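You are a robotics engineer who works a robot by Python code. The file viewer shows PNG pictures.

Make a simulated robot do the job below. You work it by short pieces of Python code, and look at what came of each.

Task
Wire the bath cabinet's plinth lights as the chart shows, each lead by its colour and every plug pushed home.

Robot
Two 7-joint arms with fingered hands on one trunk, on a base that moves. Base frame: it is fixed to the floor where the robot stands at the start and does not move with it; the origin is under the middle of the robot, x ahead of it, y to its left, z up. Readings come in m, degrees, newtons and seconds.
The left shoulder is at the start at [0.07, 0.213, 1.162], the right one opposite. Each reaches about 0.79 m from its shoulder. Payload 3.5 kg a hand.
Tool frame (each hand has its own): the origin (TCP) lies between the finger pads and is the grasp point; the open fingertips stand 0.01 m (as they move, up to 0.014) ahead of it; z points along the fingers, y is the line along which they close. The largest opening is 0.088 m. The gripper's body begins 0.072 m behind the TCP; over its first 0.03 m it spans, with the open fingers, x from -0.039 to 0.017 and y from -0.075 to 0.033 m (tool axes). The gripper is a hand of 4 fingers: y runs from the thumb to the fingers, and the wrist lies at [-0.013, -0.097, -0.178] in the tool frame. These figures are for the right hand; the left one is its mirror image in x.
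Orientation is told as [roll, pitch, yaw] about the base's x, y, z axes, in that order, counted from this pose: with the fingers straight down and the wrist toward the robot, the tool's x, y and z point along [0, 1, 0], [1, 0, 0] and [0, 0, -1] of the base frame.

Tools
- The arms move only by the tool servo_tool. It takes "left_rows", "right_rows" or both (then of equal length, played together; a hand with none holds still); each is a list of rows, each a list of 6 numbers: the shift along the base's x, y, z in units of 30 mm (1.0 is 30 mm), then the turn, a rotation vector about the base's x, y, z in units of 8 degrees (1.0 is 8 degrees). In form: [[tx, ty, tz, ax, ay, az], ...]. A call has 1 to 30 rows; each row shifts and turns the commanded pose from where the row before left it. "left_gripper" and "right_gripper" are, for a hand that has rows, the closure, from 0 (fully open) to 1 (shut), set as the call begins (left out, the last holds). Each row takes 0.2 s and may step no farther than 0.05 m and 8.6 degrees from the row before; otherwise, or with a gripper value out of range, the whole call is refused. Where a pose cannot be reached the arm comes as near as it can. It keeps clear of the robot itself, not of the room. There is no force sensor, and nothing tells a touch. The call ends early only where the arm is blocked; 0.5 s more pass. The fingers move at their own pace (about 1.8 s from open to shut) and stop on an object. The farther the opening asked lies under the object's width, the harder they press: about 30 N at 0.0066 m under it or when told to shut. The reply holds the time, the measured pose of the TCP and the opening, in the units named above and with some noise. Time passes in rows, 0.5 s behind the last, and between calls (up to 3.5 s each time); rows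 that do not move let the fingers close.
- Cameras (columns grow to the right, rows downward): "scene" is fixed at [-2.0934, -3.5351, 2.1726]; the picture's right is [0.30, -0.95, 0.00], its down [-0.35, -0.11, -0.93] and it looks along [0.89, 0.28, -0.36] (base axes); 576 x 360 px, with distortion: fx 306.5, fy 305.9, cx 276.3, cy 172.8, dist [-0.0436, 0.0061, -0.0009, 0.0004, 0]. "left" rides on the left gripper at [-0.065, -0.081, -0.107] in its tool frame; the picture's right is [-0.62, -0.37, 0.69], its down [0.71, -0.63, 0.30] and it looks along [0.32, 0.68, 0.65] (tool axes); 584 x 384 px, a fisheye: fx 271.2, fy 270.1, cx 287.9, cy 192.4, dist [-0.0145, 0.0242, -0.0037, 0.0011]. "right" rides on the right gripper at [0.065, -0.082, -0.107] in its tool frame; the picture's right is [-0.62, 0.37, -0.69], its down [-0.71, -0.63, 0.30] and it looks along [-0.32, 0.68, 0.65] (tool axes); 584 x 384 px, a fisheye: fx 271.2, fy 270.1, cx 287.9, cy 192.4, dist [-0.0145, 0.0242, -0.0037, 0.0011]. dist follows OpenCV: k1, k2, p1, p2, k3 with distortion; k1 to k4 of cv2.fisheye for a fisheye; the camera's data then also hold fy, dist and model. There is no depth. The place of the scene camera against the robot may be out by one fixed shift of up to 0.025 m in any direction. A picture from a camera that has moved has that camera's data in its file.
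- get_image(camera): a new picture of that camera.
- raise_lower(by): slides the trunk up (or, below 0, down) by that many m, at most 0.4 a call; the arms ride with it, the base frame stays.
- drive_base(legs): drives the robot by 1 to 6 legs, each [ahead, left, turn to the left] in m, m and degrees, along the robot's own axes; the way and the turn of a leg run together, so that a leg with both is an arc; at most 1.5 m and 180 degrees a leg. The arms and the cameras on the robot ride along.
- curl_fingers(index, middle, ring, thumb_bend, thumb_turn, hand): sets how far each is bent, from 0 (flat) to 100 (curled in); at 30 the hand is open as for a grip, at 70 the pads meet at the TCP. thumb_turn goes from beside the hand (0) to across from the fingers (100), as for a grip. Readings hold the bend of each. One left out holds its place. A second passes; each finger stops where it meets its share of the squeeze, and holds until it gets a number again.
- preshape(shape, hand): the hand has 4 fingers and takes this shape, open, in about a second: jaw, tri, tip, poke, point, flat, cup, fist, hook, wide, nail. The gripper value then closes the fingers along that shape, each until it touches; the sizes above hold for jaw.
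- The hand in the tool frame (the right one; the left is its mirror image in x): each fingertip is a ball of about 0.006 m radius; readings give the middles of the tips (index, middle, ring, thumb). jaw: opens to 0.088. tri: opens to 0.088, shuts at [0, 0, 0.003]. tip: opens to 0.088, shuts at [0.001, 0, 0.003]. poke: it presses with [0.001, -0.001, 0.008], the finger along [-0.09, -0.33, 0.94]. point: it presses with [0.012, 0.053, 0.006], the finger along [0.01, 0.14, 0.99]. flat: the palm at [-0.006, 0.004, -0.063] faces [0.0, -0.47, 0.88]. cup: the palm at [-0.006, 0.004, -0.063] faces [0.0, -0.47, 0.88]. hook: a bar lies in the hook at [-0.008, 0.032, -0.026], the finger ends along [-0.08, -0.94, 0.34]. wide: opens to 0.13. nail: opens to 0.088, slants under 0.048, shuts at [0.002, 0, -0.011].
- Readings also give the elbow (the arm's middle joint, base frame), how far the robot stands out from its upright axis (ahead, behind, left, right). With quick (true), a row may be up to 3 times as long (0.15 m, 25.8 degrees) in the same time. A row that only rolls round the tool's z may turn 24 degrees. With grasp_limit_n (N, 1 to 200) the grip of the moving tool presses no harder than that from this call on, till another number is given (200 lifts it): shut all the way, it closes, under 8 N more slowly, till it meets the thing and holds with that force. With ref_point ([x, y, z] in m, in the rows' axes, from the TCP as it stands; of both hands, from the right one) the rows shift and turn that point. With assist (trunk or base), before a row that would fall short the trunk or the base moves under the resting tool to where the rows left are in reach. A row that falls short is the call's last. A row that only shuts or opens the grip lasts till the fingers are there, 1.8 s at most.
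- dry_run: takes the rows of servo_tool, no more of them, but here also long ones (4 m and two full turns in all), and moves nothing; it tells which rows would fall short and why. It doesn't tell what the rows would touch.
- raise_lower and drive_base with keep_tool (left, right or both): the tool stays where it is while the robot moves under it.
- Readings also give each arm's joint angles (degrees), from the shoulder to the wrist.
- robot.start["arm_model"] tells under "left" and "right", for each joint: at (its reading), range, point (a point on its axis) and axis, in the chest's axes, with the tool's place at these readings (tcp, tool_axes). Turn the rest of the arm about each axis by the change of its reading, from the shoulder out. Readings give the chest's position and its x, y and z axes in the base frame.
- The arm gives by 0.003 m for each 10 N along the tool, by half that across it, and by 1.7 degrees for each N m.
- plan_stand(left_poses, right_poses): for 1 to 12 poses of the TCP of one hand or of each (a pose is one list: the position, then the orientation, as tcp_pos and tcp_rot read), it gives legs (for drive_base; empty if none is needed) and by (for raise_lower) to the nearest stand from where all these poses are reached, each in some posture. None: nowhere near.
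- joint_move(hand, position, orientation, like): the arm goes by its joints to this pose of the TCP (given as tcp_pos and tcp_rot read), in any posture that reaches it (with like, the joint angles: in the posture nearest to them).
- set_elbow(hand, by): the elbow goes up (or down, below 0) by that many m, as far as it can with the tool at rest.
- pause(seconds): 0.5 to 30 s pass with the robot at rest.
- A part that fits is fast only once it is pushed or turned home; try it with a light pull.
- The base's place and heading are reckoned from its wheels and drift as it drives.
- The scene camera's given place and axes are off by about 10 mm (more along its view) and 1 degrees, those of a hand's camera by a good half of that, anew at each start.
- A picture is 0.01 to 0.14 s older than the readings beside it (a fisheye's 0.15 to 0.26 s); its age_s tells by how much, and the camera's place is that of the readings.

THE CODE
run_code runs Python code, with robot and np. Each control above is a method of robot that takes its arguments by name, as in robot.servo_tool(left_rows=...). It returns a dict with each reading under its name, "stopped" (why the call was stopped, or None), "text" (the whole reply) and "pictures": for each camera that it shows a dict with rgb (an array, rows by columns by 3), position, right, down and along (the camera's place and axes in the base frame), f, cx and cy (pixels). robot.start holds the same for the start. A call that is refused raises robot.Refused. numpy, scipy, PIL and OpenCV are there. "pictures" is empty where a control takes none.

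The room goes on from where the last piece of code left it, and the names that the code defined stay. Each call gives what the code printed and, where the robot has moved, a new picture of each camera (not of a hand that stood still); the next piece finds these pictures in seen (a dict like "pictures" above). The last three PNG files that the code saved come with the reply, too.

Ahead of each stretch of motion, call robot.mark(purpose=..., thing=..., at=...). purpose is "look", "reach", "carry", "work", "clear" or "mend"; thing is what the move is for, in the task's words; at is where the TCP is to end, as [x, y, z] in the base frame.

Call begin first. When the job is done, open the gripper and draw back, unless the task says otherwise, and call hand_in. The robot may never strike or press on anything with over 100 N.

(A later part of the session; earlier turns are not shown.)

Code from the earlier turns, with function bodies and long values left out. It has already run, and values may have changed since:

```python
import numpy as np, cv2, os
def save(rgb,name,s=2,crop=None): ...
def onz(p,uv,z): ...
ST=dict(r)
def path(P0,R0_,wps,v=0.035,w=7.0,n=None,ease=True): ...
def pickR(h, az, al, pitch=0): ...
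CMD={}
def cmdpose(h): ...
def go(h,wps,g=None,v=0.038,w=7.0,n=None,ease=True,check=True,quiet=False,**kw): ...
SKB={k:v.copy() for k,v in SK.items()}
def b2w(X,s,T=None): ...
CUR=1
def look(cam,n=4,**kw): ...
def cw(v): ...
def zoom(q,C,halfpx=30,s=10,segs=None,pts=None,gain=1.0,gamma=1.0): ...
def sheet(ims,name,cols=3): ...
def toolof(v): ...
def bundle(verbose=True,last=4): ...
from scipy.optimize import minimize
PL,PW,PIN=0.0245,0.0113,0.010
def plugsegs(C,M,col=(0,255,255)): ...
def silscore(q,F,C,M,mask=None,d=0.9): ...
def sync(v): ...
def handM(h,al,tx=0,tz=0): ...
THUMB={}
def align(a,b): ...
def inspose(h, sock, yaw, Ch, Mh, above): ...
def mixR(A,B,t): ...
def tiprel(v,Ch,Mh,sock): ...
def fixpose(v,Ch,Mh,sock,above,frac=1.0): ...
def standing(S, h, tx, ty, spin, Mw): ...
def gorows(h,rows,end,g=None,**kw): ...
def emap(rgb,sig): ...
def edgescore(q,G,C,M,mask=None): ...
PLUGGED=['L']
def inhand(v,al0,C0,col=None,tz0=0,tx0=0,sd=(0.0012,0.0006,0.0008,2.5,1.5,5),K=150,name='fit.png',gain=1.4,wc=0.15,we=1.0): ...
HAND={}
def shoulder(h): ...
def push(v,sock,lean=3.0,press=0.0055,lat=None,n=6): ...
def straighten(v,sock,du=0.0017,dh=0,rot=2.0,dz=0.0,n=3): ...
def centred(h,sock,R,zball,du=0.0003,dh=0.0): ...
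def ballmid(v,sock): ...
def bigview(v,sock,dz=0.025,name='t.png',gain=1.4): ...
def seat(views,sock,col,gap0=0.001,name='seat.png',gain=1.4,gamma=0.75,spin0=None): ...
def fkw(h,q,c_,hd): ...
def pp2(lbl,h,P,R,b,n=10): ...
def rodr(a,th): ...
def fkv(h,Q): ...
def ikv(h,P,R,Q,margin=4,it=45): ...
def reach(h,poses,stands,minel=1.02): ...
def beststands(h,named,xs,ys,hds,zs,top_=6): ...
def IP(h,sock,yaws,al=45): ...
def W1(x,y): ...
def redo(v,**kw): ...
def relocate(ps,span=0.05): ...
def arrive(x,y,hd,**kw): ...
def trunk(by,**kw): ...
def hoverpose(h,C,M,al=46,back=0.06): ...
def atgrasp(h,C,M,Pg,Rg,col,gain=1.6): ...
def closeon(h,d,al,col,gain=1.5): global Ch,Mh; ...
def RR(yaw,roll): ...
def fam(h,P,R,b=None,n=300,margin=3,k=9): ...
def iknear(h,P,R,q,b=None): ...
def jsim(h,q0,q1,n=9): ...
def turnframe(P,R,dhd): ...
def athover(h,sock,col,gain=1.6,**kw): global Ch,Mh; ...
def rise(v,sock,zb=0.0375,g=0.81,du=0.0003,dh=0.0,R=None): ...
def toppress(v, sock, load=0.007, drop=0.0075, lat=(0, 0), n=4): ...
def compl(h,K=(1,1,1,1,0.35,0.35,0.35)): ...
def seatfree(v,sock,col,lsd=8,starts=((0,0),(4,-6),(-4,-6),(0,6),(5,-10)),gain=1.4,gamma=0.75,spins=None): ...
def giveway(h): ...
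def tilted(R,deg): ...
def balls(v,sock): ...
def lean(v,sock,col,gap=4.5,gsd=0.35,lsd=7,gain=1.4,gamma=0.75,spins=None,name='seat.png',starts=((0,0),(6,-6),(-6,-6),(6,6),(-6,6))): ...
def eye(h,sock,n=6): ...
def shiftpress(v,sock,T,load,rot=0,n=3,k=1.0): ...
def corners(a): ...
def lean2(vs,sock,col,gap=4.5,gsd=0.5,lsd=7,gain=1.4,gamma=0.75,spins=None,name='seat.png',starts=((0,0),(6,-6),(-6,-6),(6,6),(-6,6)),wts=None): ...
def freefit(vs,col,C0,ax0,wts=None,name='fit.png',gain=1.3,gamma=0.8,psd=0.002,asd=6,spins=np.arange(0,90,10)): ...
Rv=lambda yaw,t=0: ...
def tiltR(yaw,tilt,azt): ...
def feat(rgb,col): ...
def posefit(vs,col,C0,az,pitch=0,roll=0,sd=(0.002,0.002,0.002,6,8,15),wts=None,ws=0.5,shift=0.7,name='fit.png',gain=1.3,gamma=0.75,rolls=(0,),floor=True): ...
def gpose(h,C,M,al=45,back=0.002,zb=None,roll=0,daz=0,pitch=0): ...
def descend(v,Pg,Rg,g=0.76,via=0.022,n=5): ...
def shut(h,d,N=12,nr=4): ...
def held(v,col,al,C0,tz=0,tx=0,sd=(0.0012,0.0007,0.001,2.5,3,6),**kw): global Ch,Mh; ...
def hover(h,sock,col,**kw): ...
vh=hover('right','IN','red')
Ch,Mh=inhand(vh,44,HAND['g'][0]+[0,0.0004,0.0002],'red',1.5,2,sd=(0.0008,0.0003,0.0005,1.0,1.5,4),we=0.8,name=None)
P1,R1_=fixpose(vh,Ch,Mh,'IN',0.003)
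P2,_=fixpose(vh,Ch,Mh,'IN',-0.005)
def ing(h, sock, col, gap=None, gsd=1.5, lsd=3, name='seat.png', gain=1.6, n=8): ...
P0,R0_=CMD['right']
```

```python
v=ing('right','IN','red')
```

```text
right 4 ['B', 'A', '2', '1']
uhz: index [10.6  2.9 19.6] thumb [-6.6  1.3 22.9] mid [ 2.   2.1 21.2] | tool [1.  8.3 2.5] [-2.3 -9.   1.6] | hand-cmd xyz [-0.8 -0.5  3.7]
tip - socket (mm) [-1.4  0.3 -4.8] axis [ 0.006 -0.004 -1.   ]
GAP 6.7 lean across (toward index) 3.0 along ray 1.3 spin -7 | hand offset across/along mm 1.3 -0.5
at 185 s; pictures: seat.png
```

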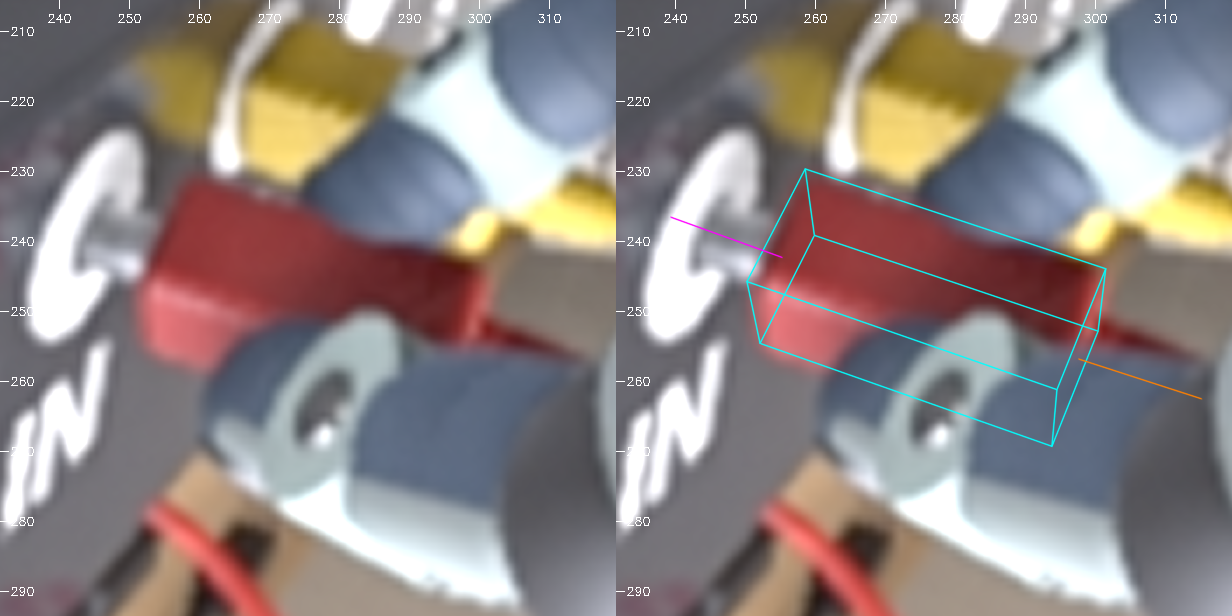

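```python
def nudge(h,dc,dr,load,n=3):
    P0,R0_=CMD[h]; l=(HAND['c']*dc+HAND['r']*dr)/1000; gv=giveway(h)*load/1000
    return go(h,[(P0+l+gv*-0.3,R0_),(P0+l-gv,R0_)],n=n,ease=False)
nudge('right',-2.2,0.8,2.0)
```

```text
right 3 rows; stopped None pos [ 0.7555 -0.4787  0.8775] err mm [-1.1 -0.1  2.8] rot err [-0.3 -0.3  0.1] w 0.0076 q [139.2, 52.5, -54.7, 103.4, -68.3, -11.1, -141.3] chest z 1.1456
at 185 s; pictures: scene
```

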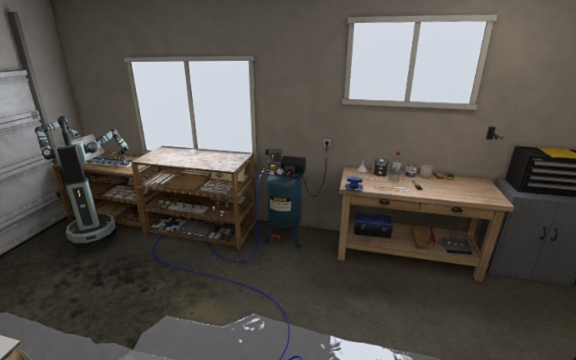

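```python
v=ing('right','IN','red')
```

```text
right 2 ['B', 'A']
uhz: index [ 9.7  1.8 18.9] thumb [-8.1  1.5 20.7] mid [ 0.8  1.7 19.8] | tool [1.  8.3 2.5] [-0.3 -9.5  1.7] | hand-cmd xyz [-0.8  1.1  5. ]
tip - socket (mm) [ 0.  -0.  -5.5] axis [ 0.008 -0.002 -1.   ]
GAP 6.3 lean across (toward index) -0.1 along ray -0.4 spin 2 | hand offset across/along mm -0.1 -0.0
at 186 s; pictures: seat.png
```

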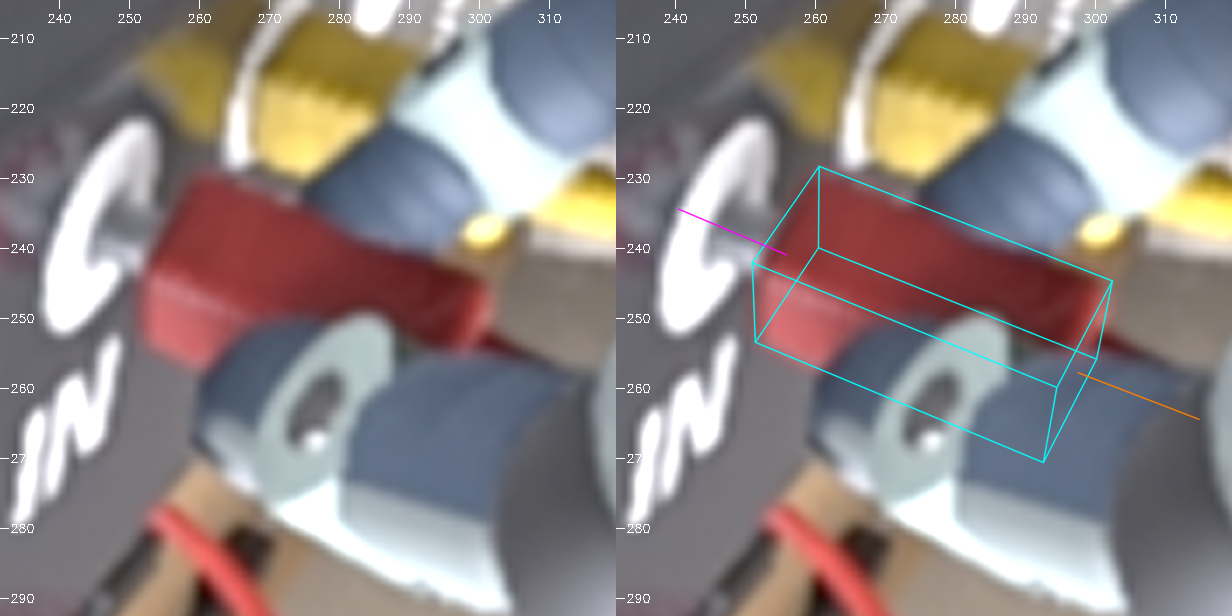

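```python
nudge('right',-0.5,1.2,3.0)
```

```text
right 3 rows; stopped None pos [ 0.755  -0.4799  0.8781] err mm [-1.1  0.2  6.4] rot err [-0.2 -0.5  0.1] w 0.0077 q [138.9, 53.0, -54.6, 102.9, -68.4, -11.3, -141.4] chest z 1.1457
at 187 s; pictures: scene
```

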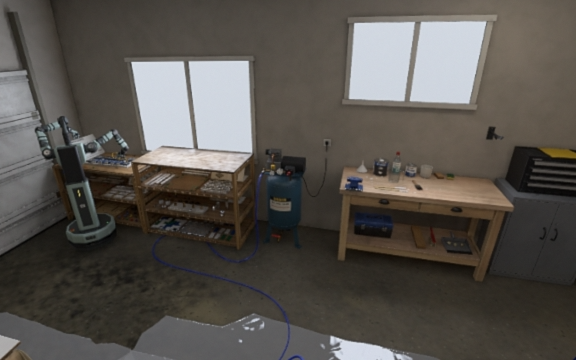

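```python
v=ing('right','IN','red')
```

```text
right 2 ['B', 'A']
uhz: index [ 8.2  2.8 17.4] thumb [-9.8  2.  18.8] mid [-0.8  2.4 18.1] | tool [1.  8.3 2.5] [-0.3 -9.7  2.4] | hand-cmd xyz [-0.4  1.   6.5]
tip - socket (mm) [-0.1 -1.7 -6.9] axis [ 0.011  0.    -1.   ]
GAP 5.3 lean across (toward index) -1.0 along ray -3.8 spin -3 | hand offset across/along mm -0.8 -1.5
at 187 s; pictures: seat.png
```

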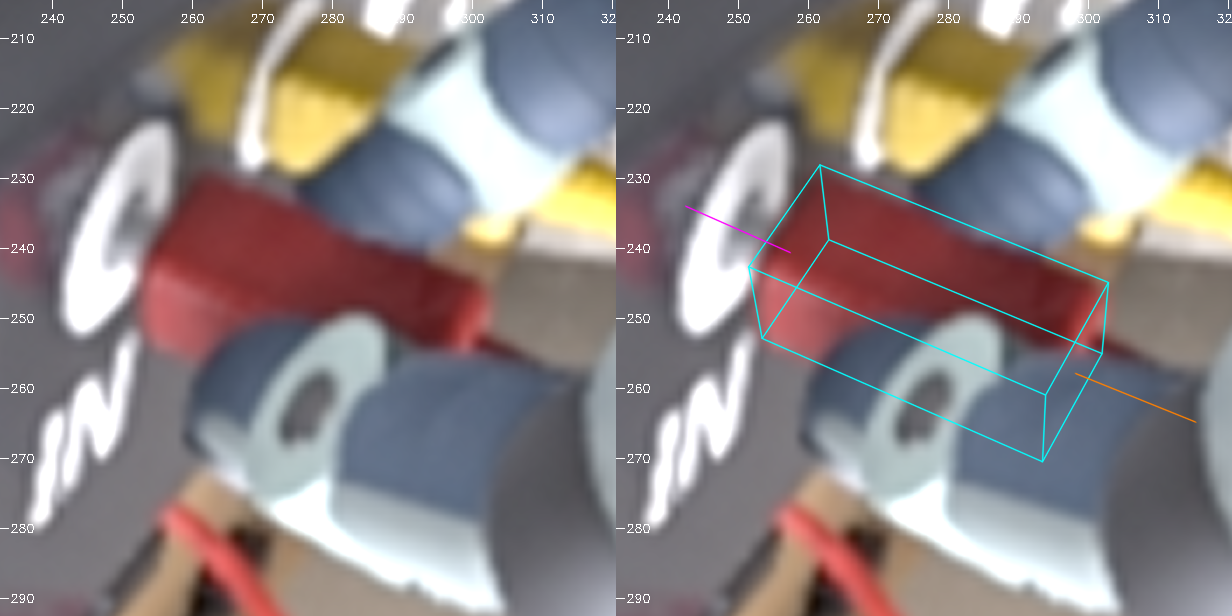

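```python
def nudge(h,dc,dr,load,n=3,gv=None,pre=0,**kw):
    P0,R0_=CMD[h]; l=(HAND['c']*dc+HAND['r']*dr)/1000; gv=(giveway(h)*[0.5,0.5,1] if gv is None else np.array(gv))*load/1000
    rows=[[0.]*6]*pre+path(P0,R0_,[(P0+l+gv*-0.3,R0_),(P0+l-gv,R0_)],n=n,ease=False)
    return gorows(h,rows,(P0+l-gv,R0_),**kw)
nudge('right',0.2,1.8,2.0,pre=1,g=1.0,grasp_limit_n=22); print(ST['right_fingertips'])
```

```text
right 4 rows; stopped None pos [ 0.7571 -0.4798  0.8758] err [ 0.7 -0.5  6.1] w 0.0075 q [138.5, 53.2, -53.9, 102.8, -67.9, -11.0, -141.5] chest z 1.1456
[[0.001, 0.0083, 0.0025], [-0.0075, -0.0023, -0.0482], [-0.0213, -0.0034, -0.0547], [0.0007, -0.0088, 0.0015]]
at 188 s; pictures: scene, right
```

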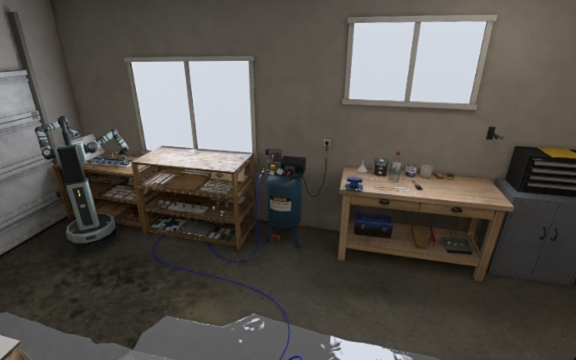

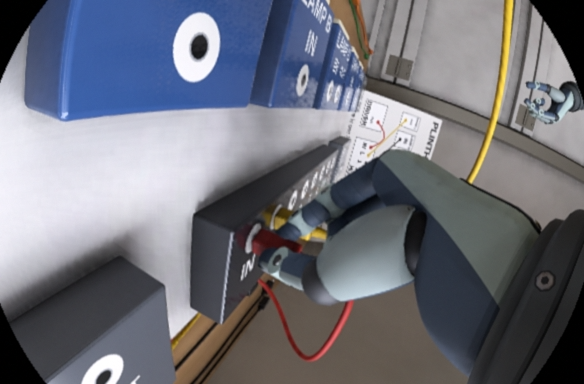

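```python
v=ing('right','IN','red',gap=4,gsd=2.5)
```

```text
right 1 ['A']
uhz: index [ 8.2  1.9 14.9] thumb [-8.9  2.5 16.2] mid [-0.3  2.2 15.5] | tool [1.  8.3 2.5] [ 0.7 -8.8  1.5] | hand-cmd xyz [0.  0.4 6. ]
tip - socket (mm) [ 0.6 -1.4 -9.4] axis [ 0.008 -0.005 -1.   ]
GAP 2.0 lean across (toward index) -2.5 along ray -1.6 spin 5 | hand offset across/along mm -1.3 -0.9
at 188 s; pictures: seat.png
```

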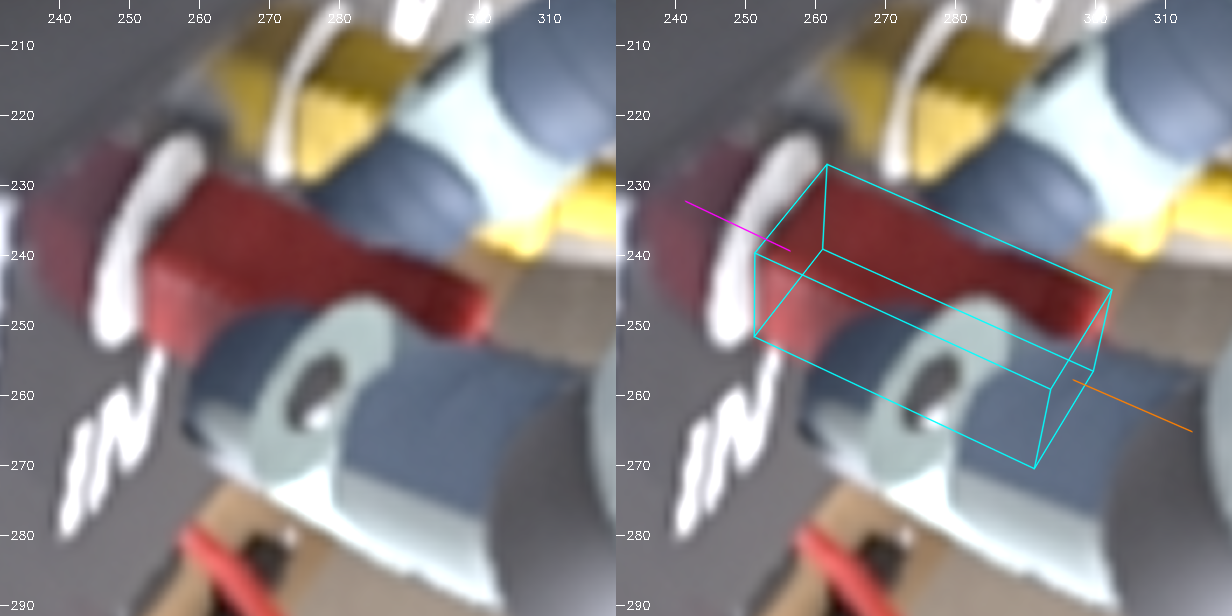

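```python
nudge('right',0.6,0.8,2.5,n=2)
```

```text
right 2 rows; stopped None pos [ 0.7562 -0.4794  0.8741] err [ 0.6 -0.1  6.9] w 0.0076 q [138.2, 53.5, -53.8, 102.8, -68.0, -10.8, -141.9] chest z 1.1457
at 188 s; pictures: scene
```

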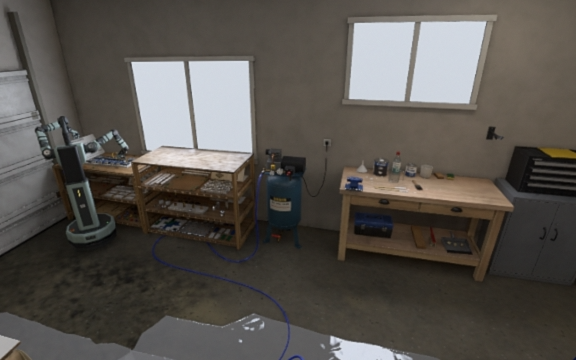

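```python
v=ing('right','IN','red',gap=1.5,gsd=2)
```

```text
right 2 ['B', 'A']
uhz: index [ 8.7  2.8 13.3] thumb [-8.   2.9 13.7] mid [ 0.3  2.8 13.5] | tool [1.  8.3 2.5] [ 1.  -8.4  2.4] | hand-cmd xyz [-0.2  0.4  6.8]
tip - socket (mm) [ -0.3  -1.4 -11.1] axis [ 0.012 -0.002 -1.   ]
GAP 1.2 lean across (toward index) -0.6 along ray -2.2 spin -2 | hand offset across/along mm -0.5 -1.3
at 189 s; pictures: seat.png
```

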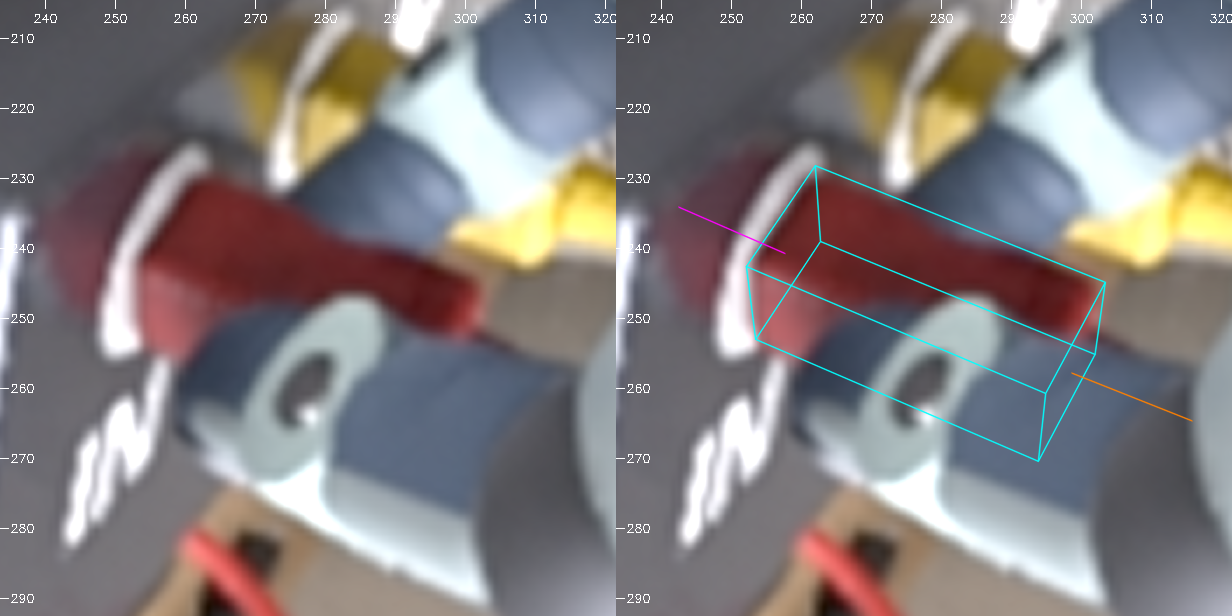

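```python
nudge('right',0.0,0.8,2.0,n=2)
```

```text
right 2 rows; stopped None pos [ 0.756  -0.4792  0.8736] err [0.5 0.2 8.4] w 0.0077 q [138.1, 53.6, -53.5, 102.8, -68.0, -10.7, -142.1] chest z 1.1451
at 189 s; pictures: scene
```

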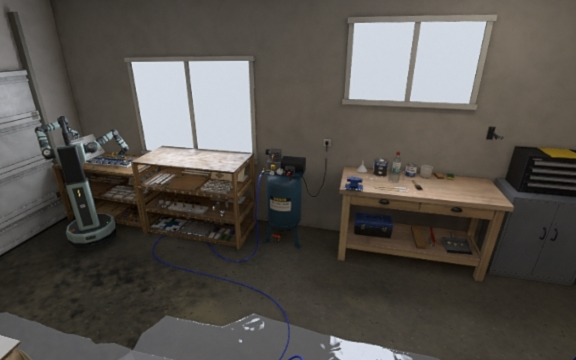

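```python
v=ing('right','IN','red',gap=1.0,gsd=2)
```

```text
right 2 ['B', 'A']
uhz: index [ 9.1  2.8 12.7] thumb [-7.6  2.9 13. ] mid [ 0.8  2.8 12.9] | tool [1.  8.3 2.5] [ 1.  -8.4  2.4] | hand-cmd xyz [-0.3  1.   8.2]
tip - socket (mm) [ -0.4  -0.9 -11.7] axis [ 0.014  0.001 -1.   ]
GAP 1.3 lean across (toward index) 0.1 along ray -2.5 spin -3 | hand offset across/along mm -0.1 -1.0
at 189 s; pictures: seat.png
```

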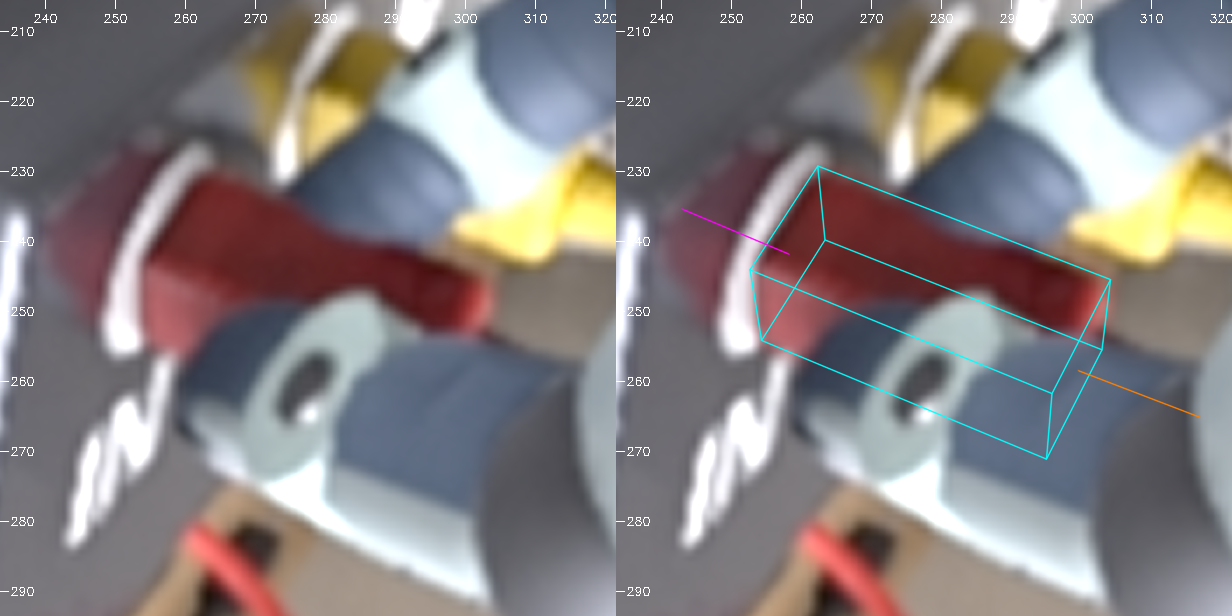

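```python
def release(v,sock,back=0.05,g=0.74,pull=0.0025,up=0.0):
    h=v['cam']; Pt,Rt=toolof(v); R=CMD[h][1]
    go(h,[(Pt+[0,0,pull],R)],n=2,ease=False)
    P1=Pt-R[:,2]*back+[0,0,up]
    robot.mark(purpose='clear',thing='plug in socket '+sock,at=list(map(float,P1)))
    P0=CMD[h][0]; rows=[[0.]*6]*2+path(P0,R,[(P1,R)],n=4)
    gorows(h,rows,(P1,R),g=g); PLUGGED.append(sock)
release(v,'IN',back=0.045)
```

```text
right 2 rows; stopped None pos [ 0.7562 -0.4789  0.8767] err mm [ 1.  -0.5  0.8] rot err [-0.4 -0.2  0. ] w 0.0077 q [140.3, 53.0, -54.8, 104.0, -66.9, -11.4, -142.0] chest z 1.1442
right 6 rows; stopped None pos [ 0.7263 -0.4944  0.9047] err [ 0.3 -2.   0.1] w 0.0245 q [148.6, 49.3, -65.8, 112.5, -69.5, -13.9, -146.1] chest z 1.1444
at 193 s; pictures: scene, right
```

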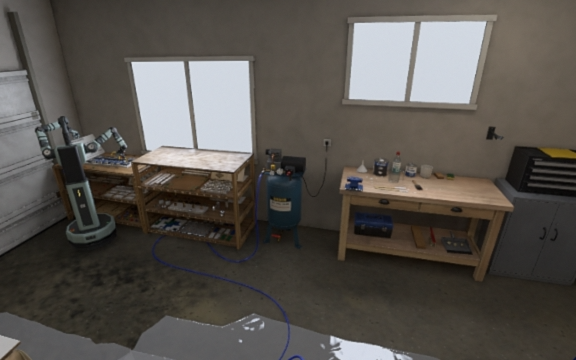

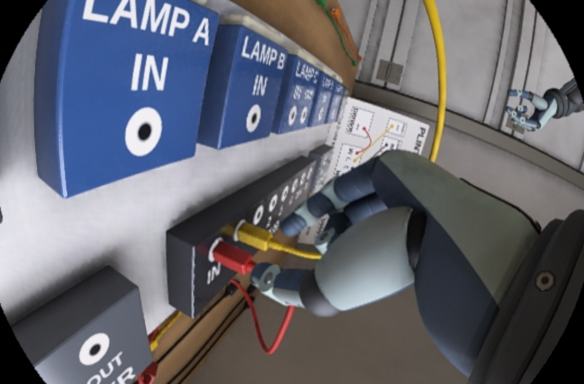

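```python
v=look('right',6,skip=PLUGGED); vl=look('left',8,skip=PLUGGED); bundle(last=2)
g1,i1=seat([v],'IN','red',name=None); g2,i2=seat([v],'L','yellow',name=None); sheet(i1+i2,'seat.png',2)
save(vl['rgb'],'b.png',6,crop=(350,0,470,110)); save(np.clip(v['rgb']*1.3,0,255),'a.png',2)
```

```text
right 9 ['COUT', 'CIN', 'B', 'A', '4', '3', '2', '1', 'DRIVER']
left 13 ['DOORR', 'E', 'D', 'COUT', 'CIN', 'B', 'DIMMER', 'R', 'DIM', '4', '3', '2', '1']
('left', [-4.2, 4.0, 0.8], [-0.23, -0.22, 0.19]) ('right', [1.2, -0.2, 3.6], [0.64, -0.56, -0.21]) sd [[0.3, 0.3, 0.4], [0.2, 0.2, 0.3]]
stand 5 [-2.24 -7.21 -1.65] z 0.8582
  right 5 9 rms 0.04 max 0.1 [-0.5 -0.6  0. ] [ 0.01  0.02 -0.04]
  left 5 13 rms 0.07 max 0.22 [0.5 0.6 0.4] [ 0.07 -0.07 -0.04]
IN gap mm 1.0 lean 0.9 -0.7 spin 71
L gap mm 0.7 lean 0.1 -0.2 spin 72
at 193 s; pictures: seat.png, b.png, a.png
```

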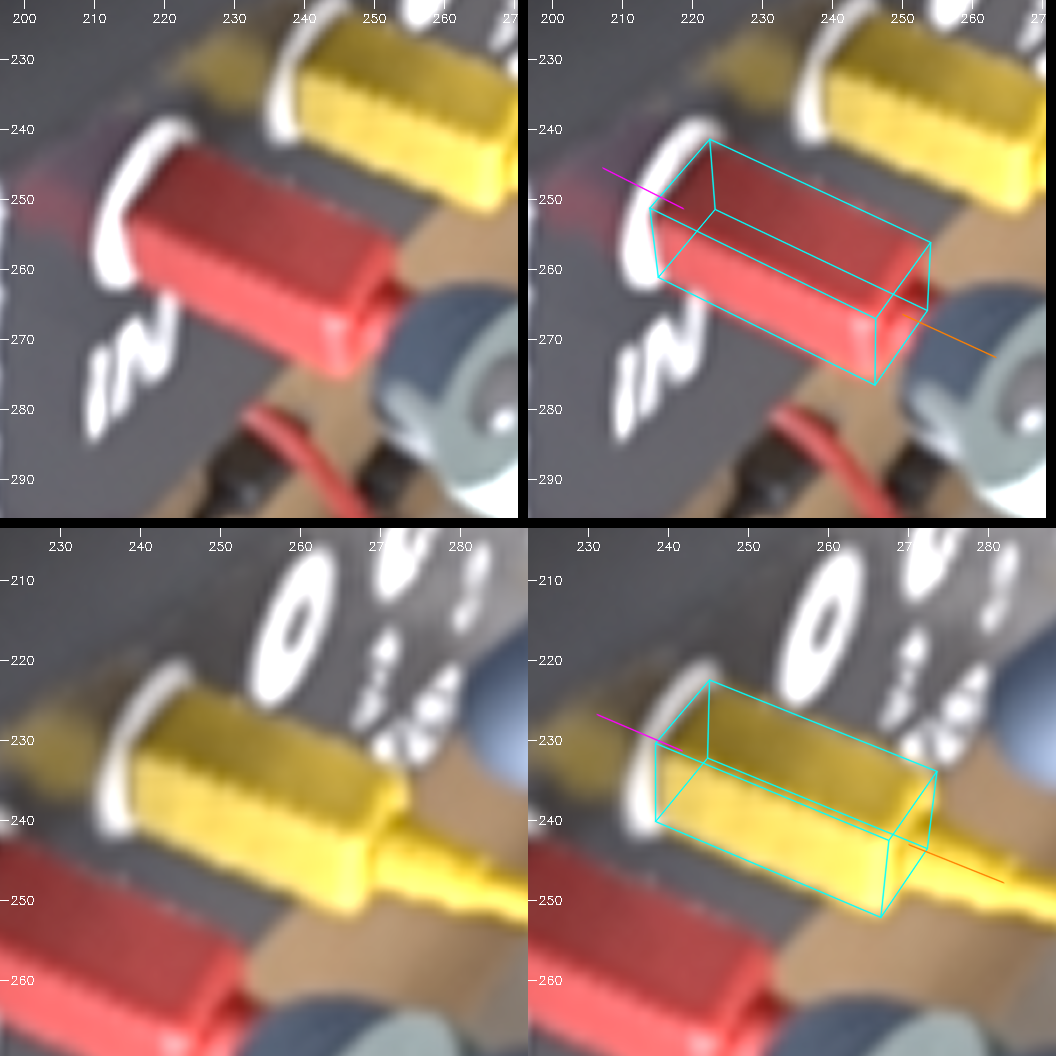

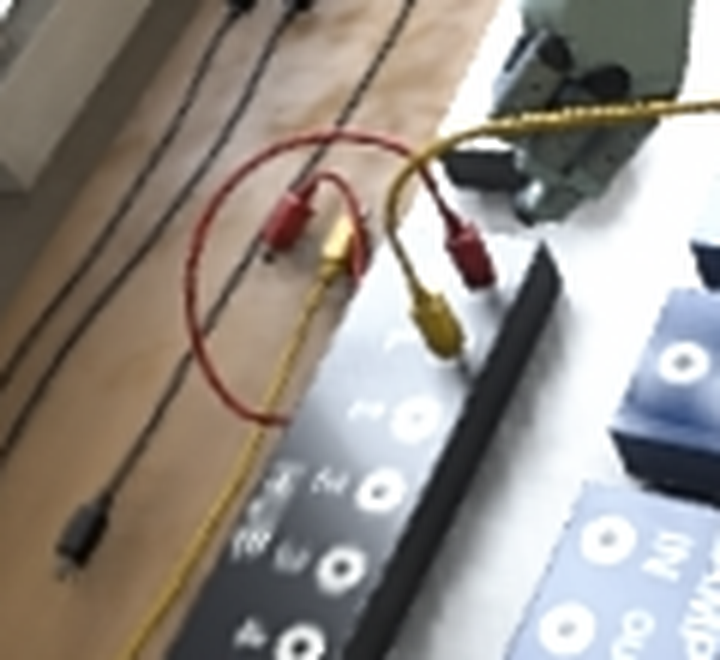

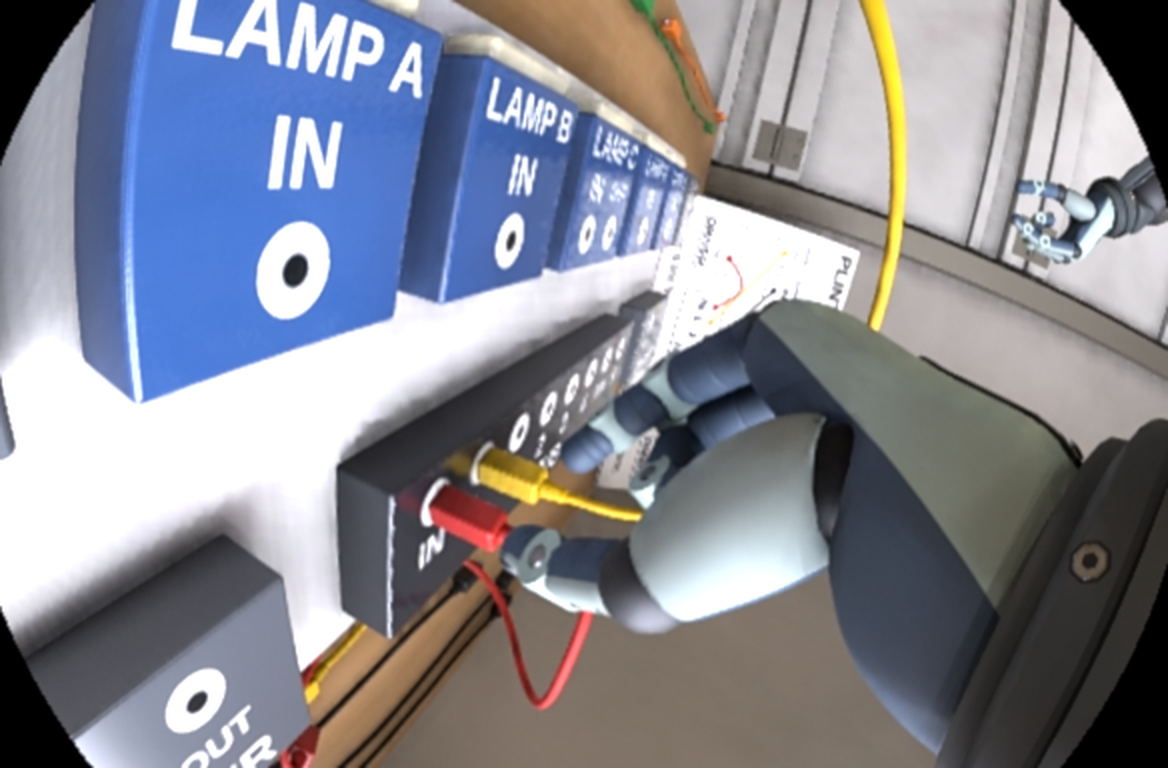

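```python
ql=cw(vl); c0=onz(ql,np.array([398,37.]),0.82); print(c0, onz(ql,np.array([394.8,42.8]),0.818), onz(ql,np.array([404,29.]),0.818))
R1_=pickR('right',83,42); P1=c0+[0,0,0.002]-R1_[:,2]*0.065
P0,R0_=cmdpose('right')
wps=[(np.array([0.745,-0.53,0.935]),tiltR(108,38,26)),(np.array([0.81,-0.575,0.965]),tiltR(65,28,45)),(np.array([0.875,-0.585,0.925]),tiltR(15,35,75)),(P1,R1_)]
robot.mark(purpose='reach',thing='red lead, its free plug',at=list(map(float,c0)))
go('right',wps,g=0.76,w=7.8); print(ST['right_elbow'])
```

```text
[ 0.8987 -0.5259  0.82  ] [ 0.8997 -0.5054  0.818 ] [ 0.8971 -0.5596  0.818 ]
right 20 rows; stopped None pos [ 0.8942 -0.5714  0.8706] err mm [ 0.8 -2.4  0.3] rot err [-0.1  0.2  0.4] w 0.02 q [147.0, 70.7, -43.8, 72.2, -37.9, -8.2, 2.1] chest z 1.1442
[0.5826, -0.6643, 1.1987]
at 198 s; pictures: scene, right
```

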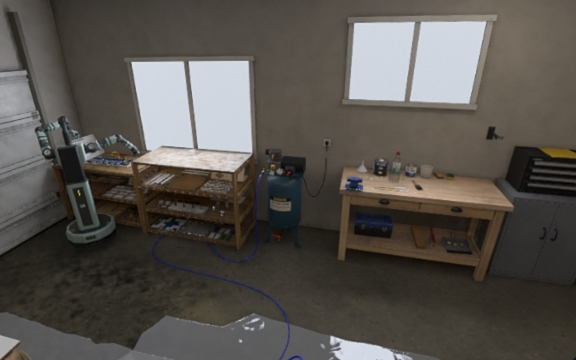

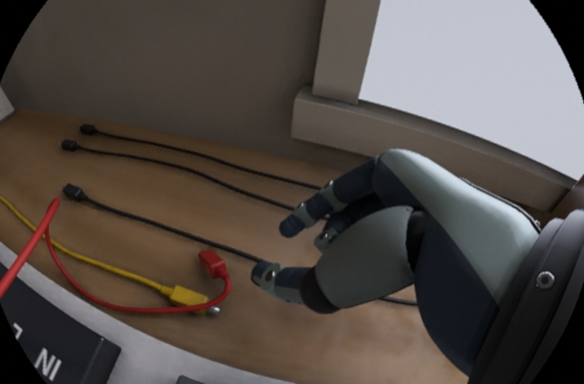

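```python
v1=look('right',6,skip=PLUGGED); vl=look('left',8,skip=PLUGGED); bundle(last=1)
save(np.clip(v1['rgb']*1.3,0,255),'a.png',2)
C,M=posefit([v1,vl],'red',c0,83,sd=(0.003,0.003,0.003,10,12,20),wts=[1,0.5],rolls=(-25,0,25))
```

```text
right 0 []
left 13 ['DOORR', 'E', 'D', 'COUT', 'CIN', 'B', 'A', 'DIMMER', 'R', 'DIM', '4', '3', '1']
('left', [-4.2, 4.0, 0.9], [-0.23, -0.22, 0.19]) ('right', [1.2, -0.2, 3.6], [0.65, -0.56, -0.21]) sd [[0.3, 0.3, 0.4], [0.2, 0.2, 0.3]]
stand 5 [-2.29 -7.28 -1.65] z 0.8582
  left 5 13 rms 0.05 max 0.11 [0.6 0.6 0.2] [ 0.05 -0.04 -0.02]
red centre [ 0.8939 -0.5239  0.8279] az 55.7 pitch 26.7 roll 10.7 shifts [-0.1  0.9] costs [(-591.4, 11), (-591.1, 11), (-590.8, 11)]
at 198 s; pictures: a.png, fit.png
```

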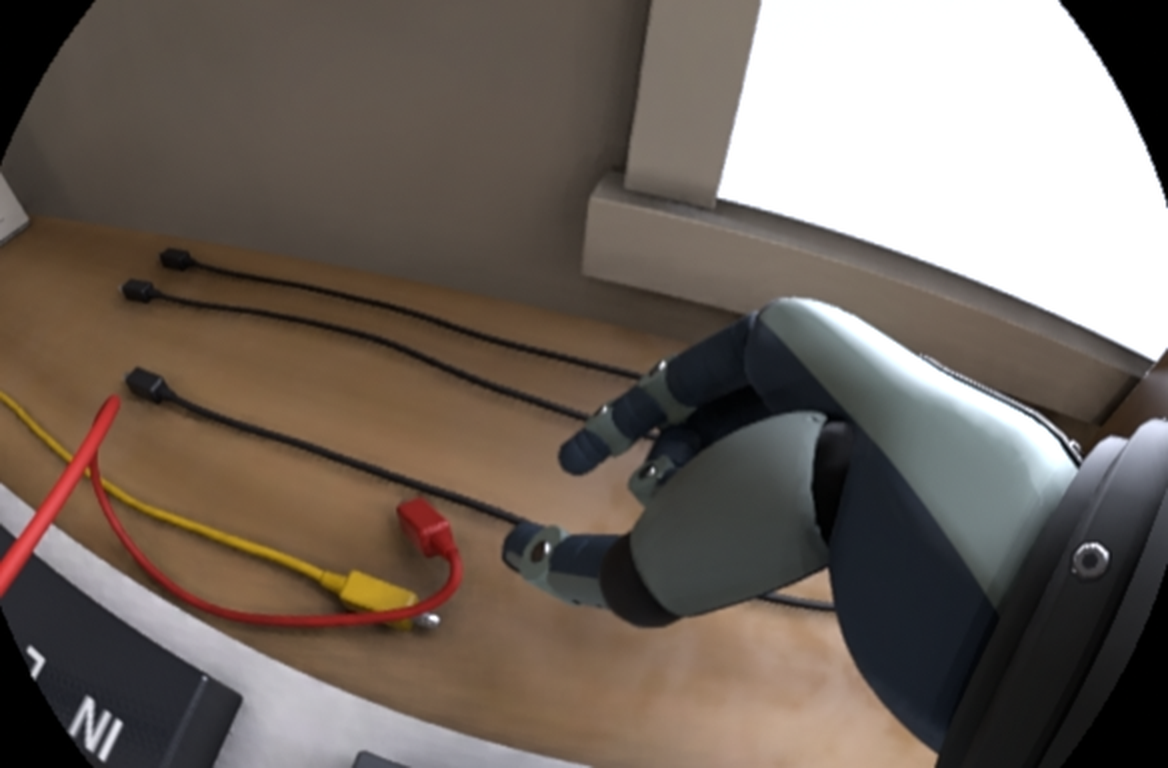

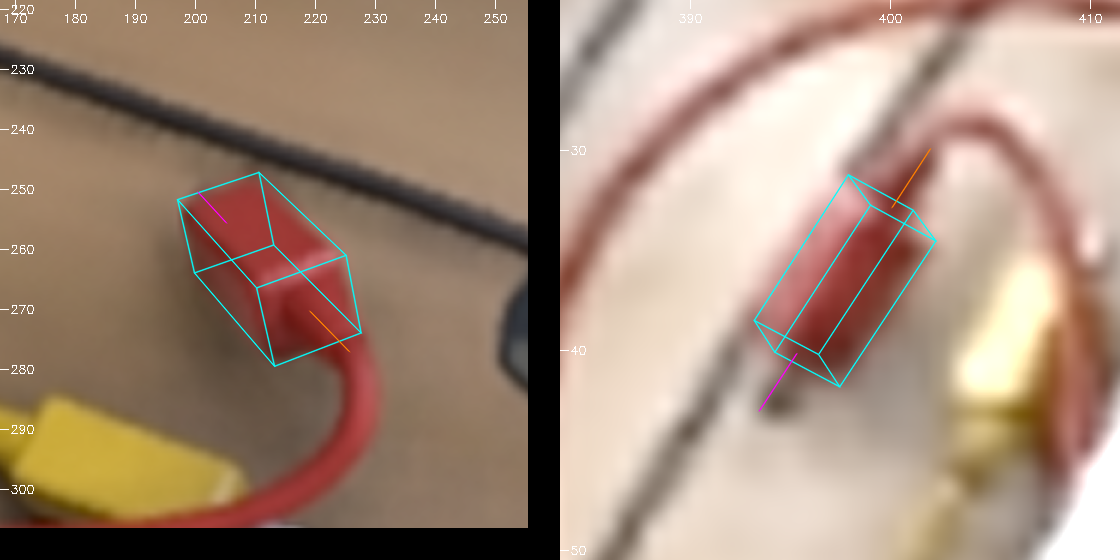

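```python
Pg,Rg=gpose('right',C,M,45,0.002,roll=9,pitch=25); sync(v1)
P0,R0_=CMD['right']
go('right',[(Pg-Rg[:,2]*0.03,mixR(R0_,Rg,0.9)),(Pg-Rg[:,2]*0.014,Rg),(Pg,Rg)],g=0.76,n=9); print(ST['right_elbow'])
```

```text
right 9 rows; stopped None pos [ 0.8908 -0.5249  0.8313] err mm [-2.   2.2 -0. ] rot err [ 0.  -0.1 -0.1] w 0.02 q [129.5, 46.5, -21.7, 86.6, 9.1, 4.9, 36.2] chest z 1.1446
[0.6134, -0.545, 1.2475]
at 200 s; pictures: scene, right
```

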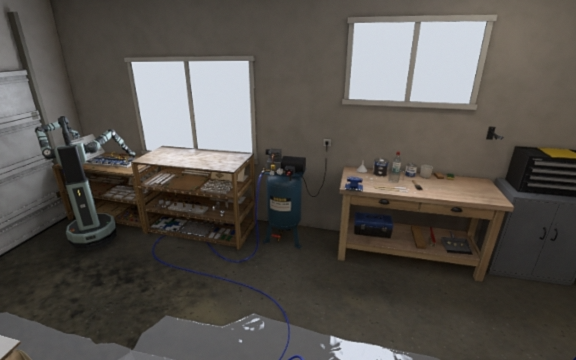

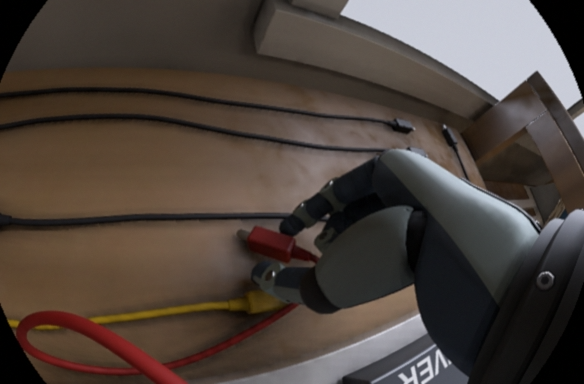

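```python
v2=look('right',6,skip=PLUGGED); vl=look('left',8,skip=PLUGGED); bundle(verbose=False)
C,M=posefit([v2,v1],'red',C,55.7,26.7,10.7,sd=(0.0015,0.0015,0.0015,4,5,8),wts=[1,0.7],shift=1.2,name='f2.png')
Pt,Rt=toolof(v2); print(np.round(Rt.T@(C-Pt)*1000,1),np.round(Rt.T@M,2)); Pg2,Rg2=gpose('right',C,M,45,0.002,roll=9,pitch=25); print('fix',np.round((Pg2-Pt)*1000,1))
```

```text
right 0 []
left 13 ['DOORR', 'E', 'D', 'COUT', 'CIN', 'A', 'DIMMER', 'R', 'DIM', '4', '3', '2', '1']
red centre [ 0.8962 -0.5224  0.8245] az 57.1 pitch 26.1 roll 12.2 shifts [-0.   0.9] costs [(-624.9, 12)]
[2.9 1.1 6.8] [[ 0.69  0.02  0.72]
 [-0.02 -1.    0.05]
 [ 0.72 -0.05 -0.69]]
fix [ 2.2  0.5 -2.1]
at 200 s; pictures: f2.png
```

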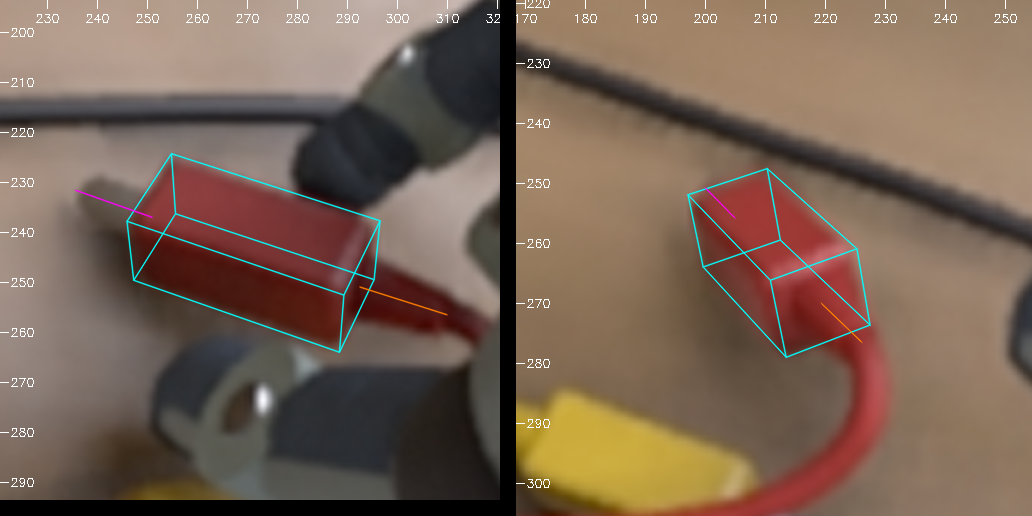

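```python
P0,R0_=CMD['right']; d=(Pg2-Pt)*[1,1,1.2]+[0,0,-0.0004]
gorows('right',[list(map(float,d/0.03))+[0,0,0]],(P0+d,R0_))
shut('right',[0,0,0],nr=3); print(ST['right_fingertips'])
```

```text
right 1 rows; stopped None pos [ 0.8916 -0.5254  0.8269] err [-3.4  1.3 -1.5] w 0.02 q [128.5, 46.7, -21.1, 85.9, 8.9, 4.9, 36.2] chest z 1.1446
right 3 rows; stopped None pos [ 0.8924 -0.5253  0.8259] err [-2.6  1.4 -2.5] w 0.0085 q [128.3, 46.7, -20.9, 85.8, 8.9, 4.9, 36.3] chest z 1.1446
[[0.0013, 0.008, 0.0028], [-0.0065, -0.0012, -0.0458], [-0.0215, -0.0062, -0.051], [0.0002, -0.0112, 0.0016]]
at 203 s; pictures: scene, right
```

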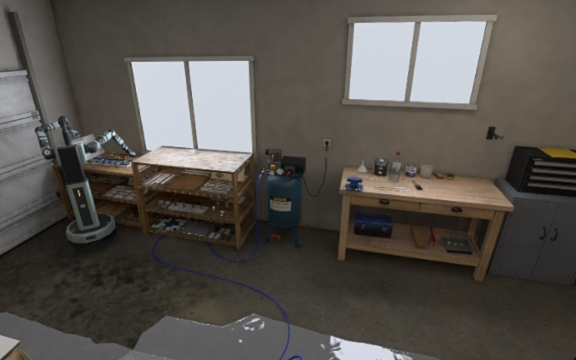

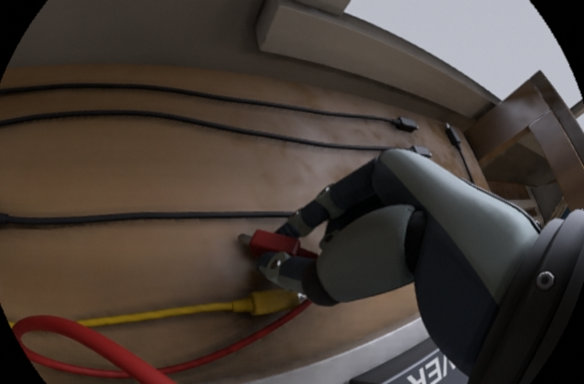

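```python
v=look('right',6,skip=PLUGGED); Pt,Rt=toolof(v); print(np.round(Rt.T@(C-Pt)*1000,1)); C0=Rt.T@(C-Pt); C0[1]=-0.0008; held(v,'red',46,C0,0,2,gain=2)
```

```text
right 0 []
[3.7 0.6 3.7]
in hand: d(mm) [-1.2 -0.2  1.2] alpha,tz,tx [47.8 -4.2  3.5] tip [ 0.0171 -0.0026  0.0202]
pinch on the plug: along -1.5, side 0.9, up -0.7 mm
at 203 s; pictures: fit.png
```

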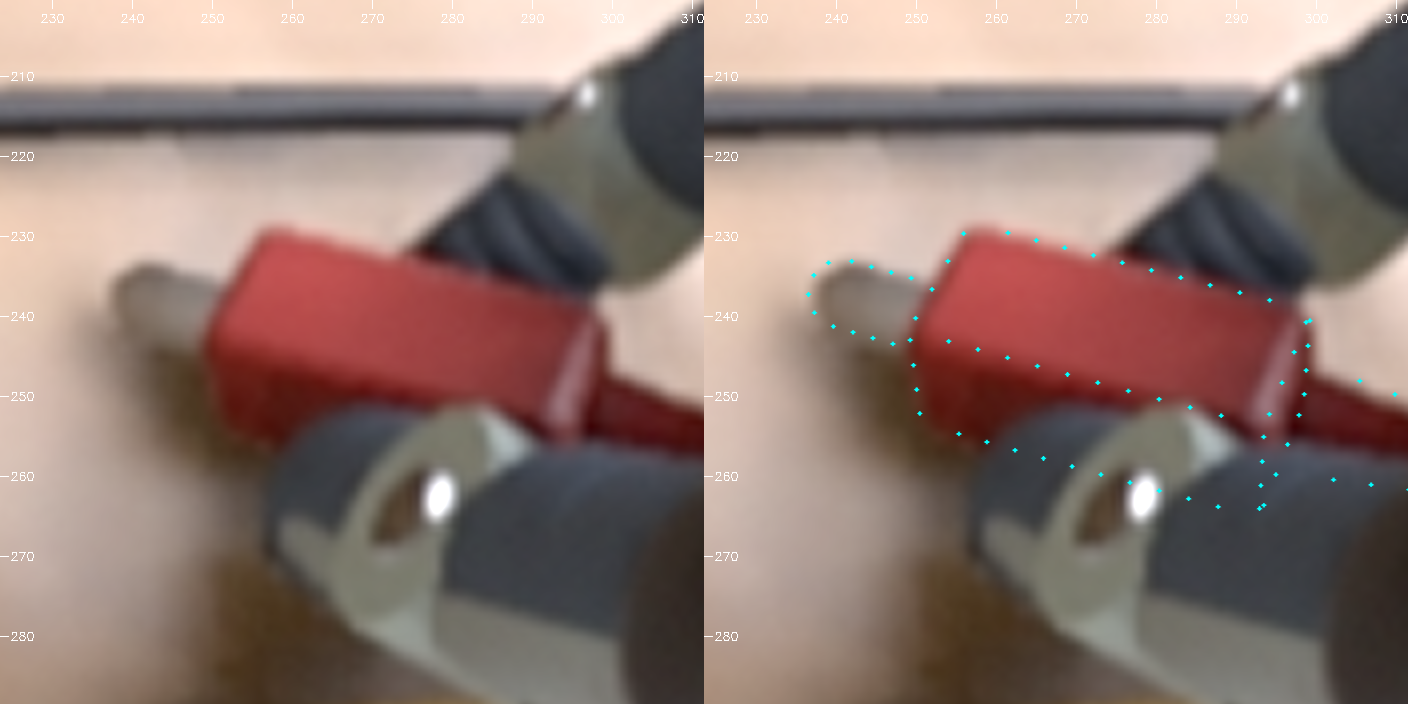

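```python
P0,R0_=CMD['right']; Mh=handM('right',47,1,-2.5); Ph,Rh=inspose('right','DRIVER',-75,Ch,Mh,0.009)
robot.mark(purpose='carry',thing='red plug to DRIVER OUT',at=list(map(float,Ph)))
wps=[(P0+[-0.003,-0.012,0.035],mixR(R0_,Rh,0.08)),(np.array([0.85,-0.58,0.92]),mixR(R0_,Rh,0.45)),(np.array([0.79,-0.592,0.93]),mixR(R0_,Rh,0.9)),(Ph+[0.002,-0.001,0.016],Rh),(Ph,Rh)]
go('right',wps,v=0.025,w=6); print(ST['right_elbow'],ST['right_fingertips'])
```

```text
right 15 rows; stopped None pos [ 0.764  -0.5827  0.8948] err mm [-2.2  1.   1. ] rot err [ 0.  -0.1 -0.2] w 0.0066 q [101.3, 17.8, -35.7, 63.7, 40.2, -72.1, 34.7] chest z 1.1434
[0.6088, -0.3896, 1.1735] [[0.0007, 0.0089, 0.0036], [-0.0069, -0.0012, -0.0503], [-0.0216, -0.0041, -0.0552], [0.0026, -0.0094, 0.0023]]
at 206 s; pictures: scene, right
```

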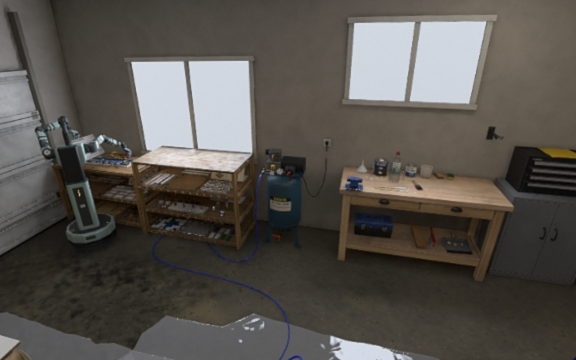

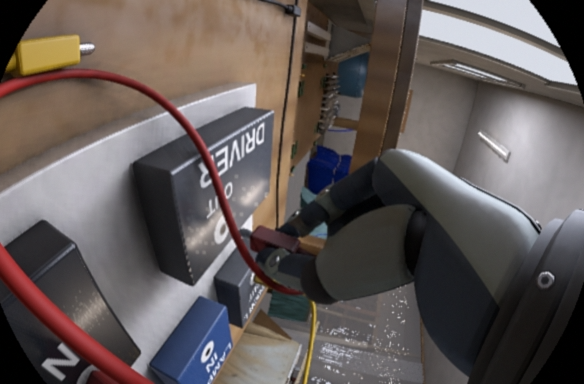

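```python
vl=look('left',8,skip=PLUGGED); vh=hover('right','DRIVER','red'); save(vl['rgb'],'b.png',5,crop=(330,0,500,110))
```

```text
left 13 ['DOORR', 'E', 'D', 'COUT', 'CIN', 'B', 'A', 'DIMMER', 'R', 'DIM', '4', '3', '2']
right 1 ['A']
('left', [-4.2, 3.9, 0.8], [-0.23, -0.22, 0.19]) ('right', [1.1, -0.1, 3.4], [0.66, -0.55, -0.22]) sd [[0.3, 0.3, 0.4], [0.2, 0.2, 0.3]]
stand 5 [-2.37 -7.5  -1.63] z 0.8582
  right 5 1 rms 0.01 max 0.02 [-0.4  0.9  0.4] [ 0.01  0.02 -0.05]
in hand: d(mm) [ 0.3  0.7 -0.7] alpha,tz,tx [46.4  1.5 -0.1] tip [0.0183 0.0003 0.0196]
pinch on the plug: along -1.8, side 0.3, up -1.4 mm
tip - socket (mm) [ 2.  -1.  10.4] axis [ 0.027 -0.064 -0.998]
uhz: index [ 9.  -0.2 34.4] thumb [-9.3  2.  33.3] mid [-0.1  0.9 33.9] | tool [0.7 8.9 3.6] [ 2.6 -9.4  2.3] | hand-cmd xyz [0.5 0.8 1.6]
at 206 s; pictures: fit.png, b.png
```

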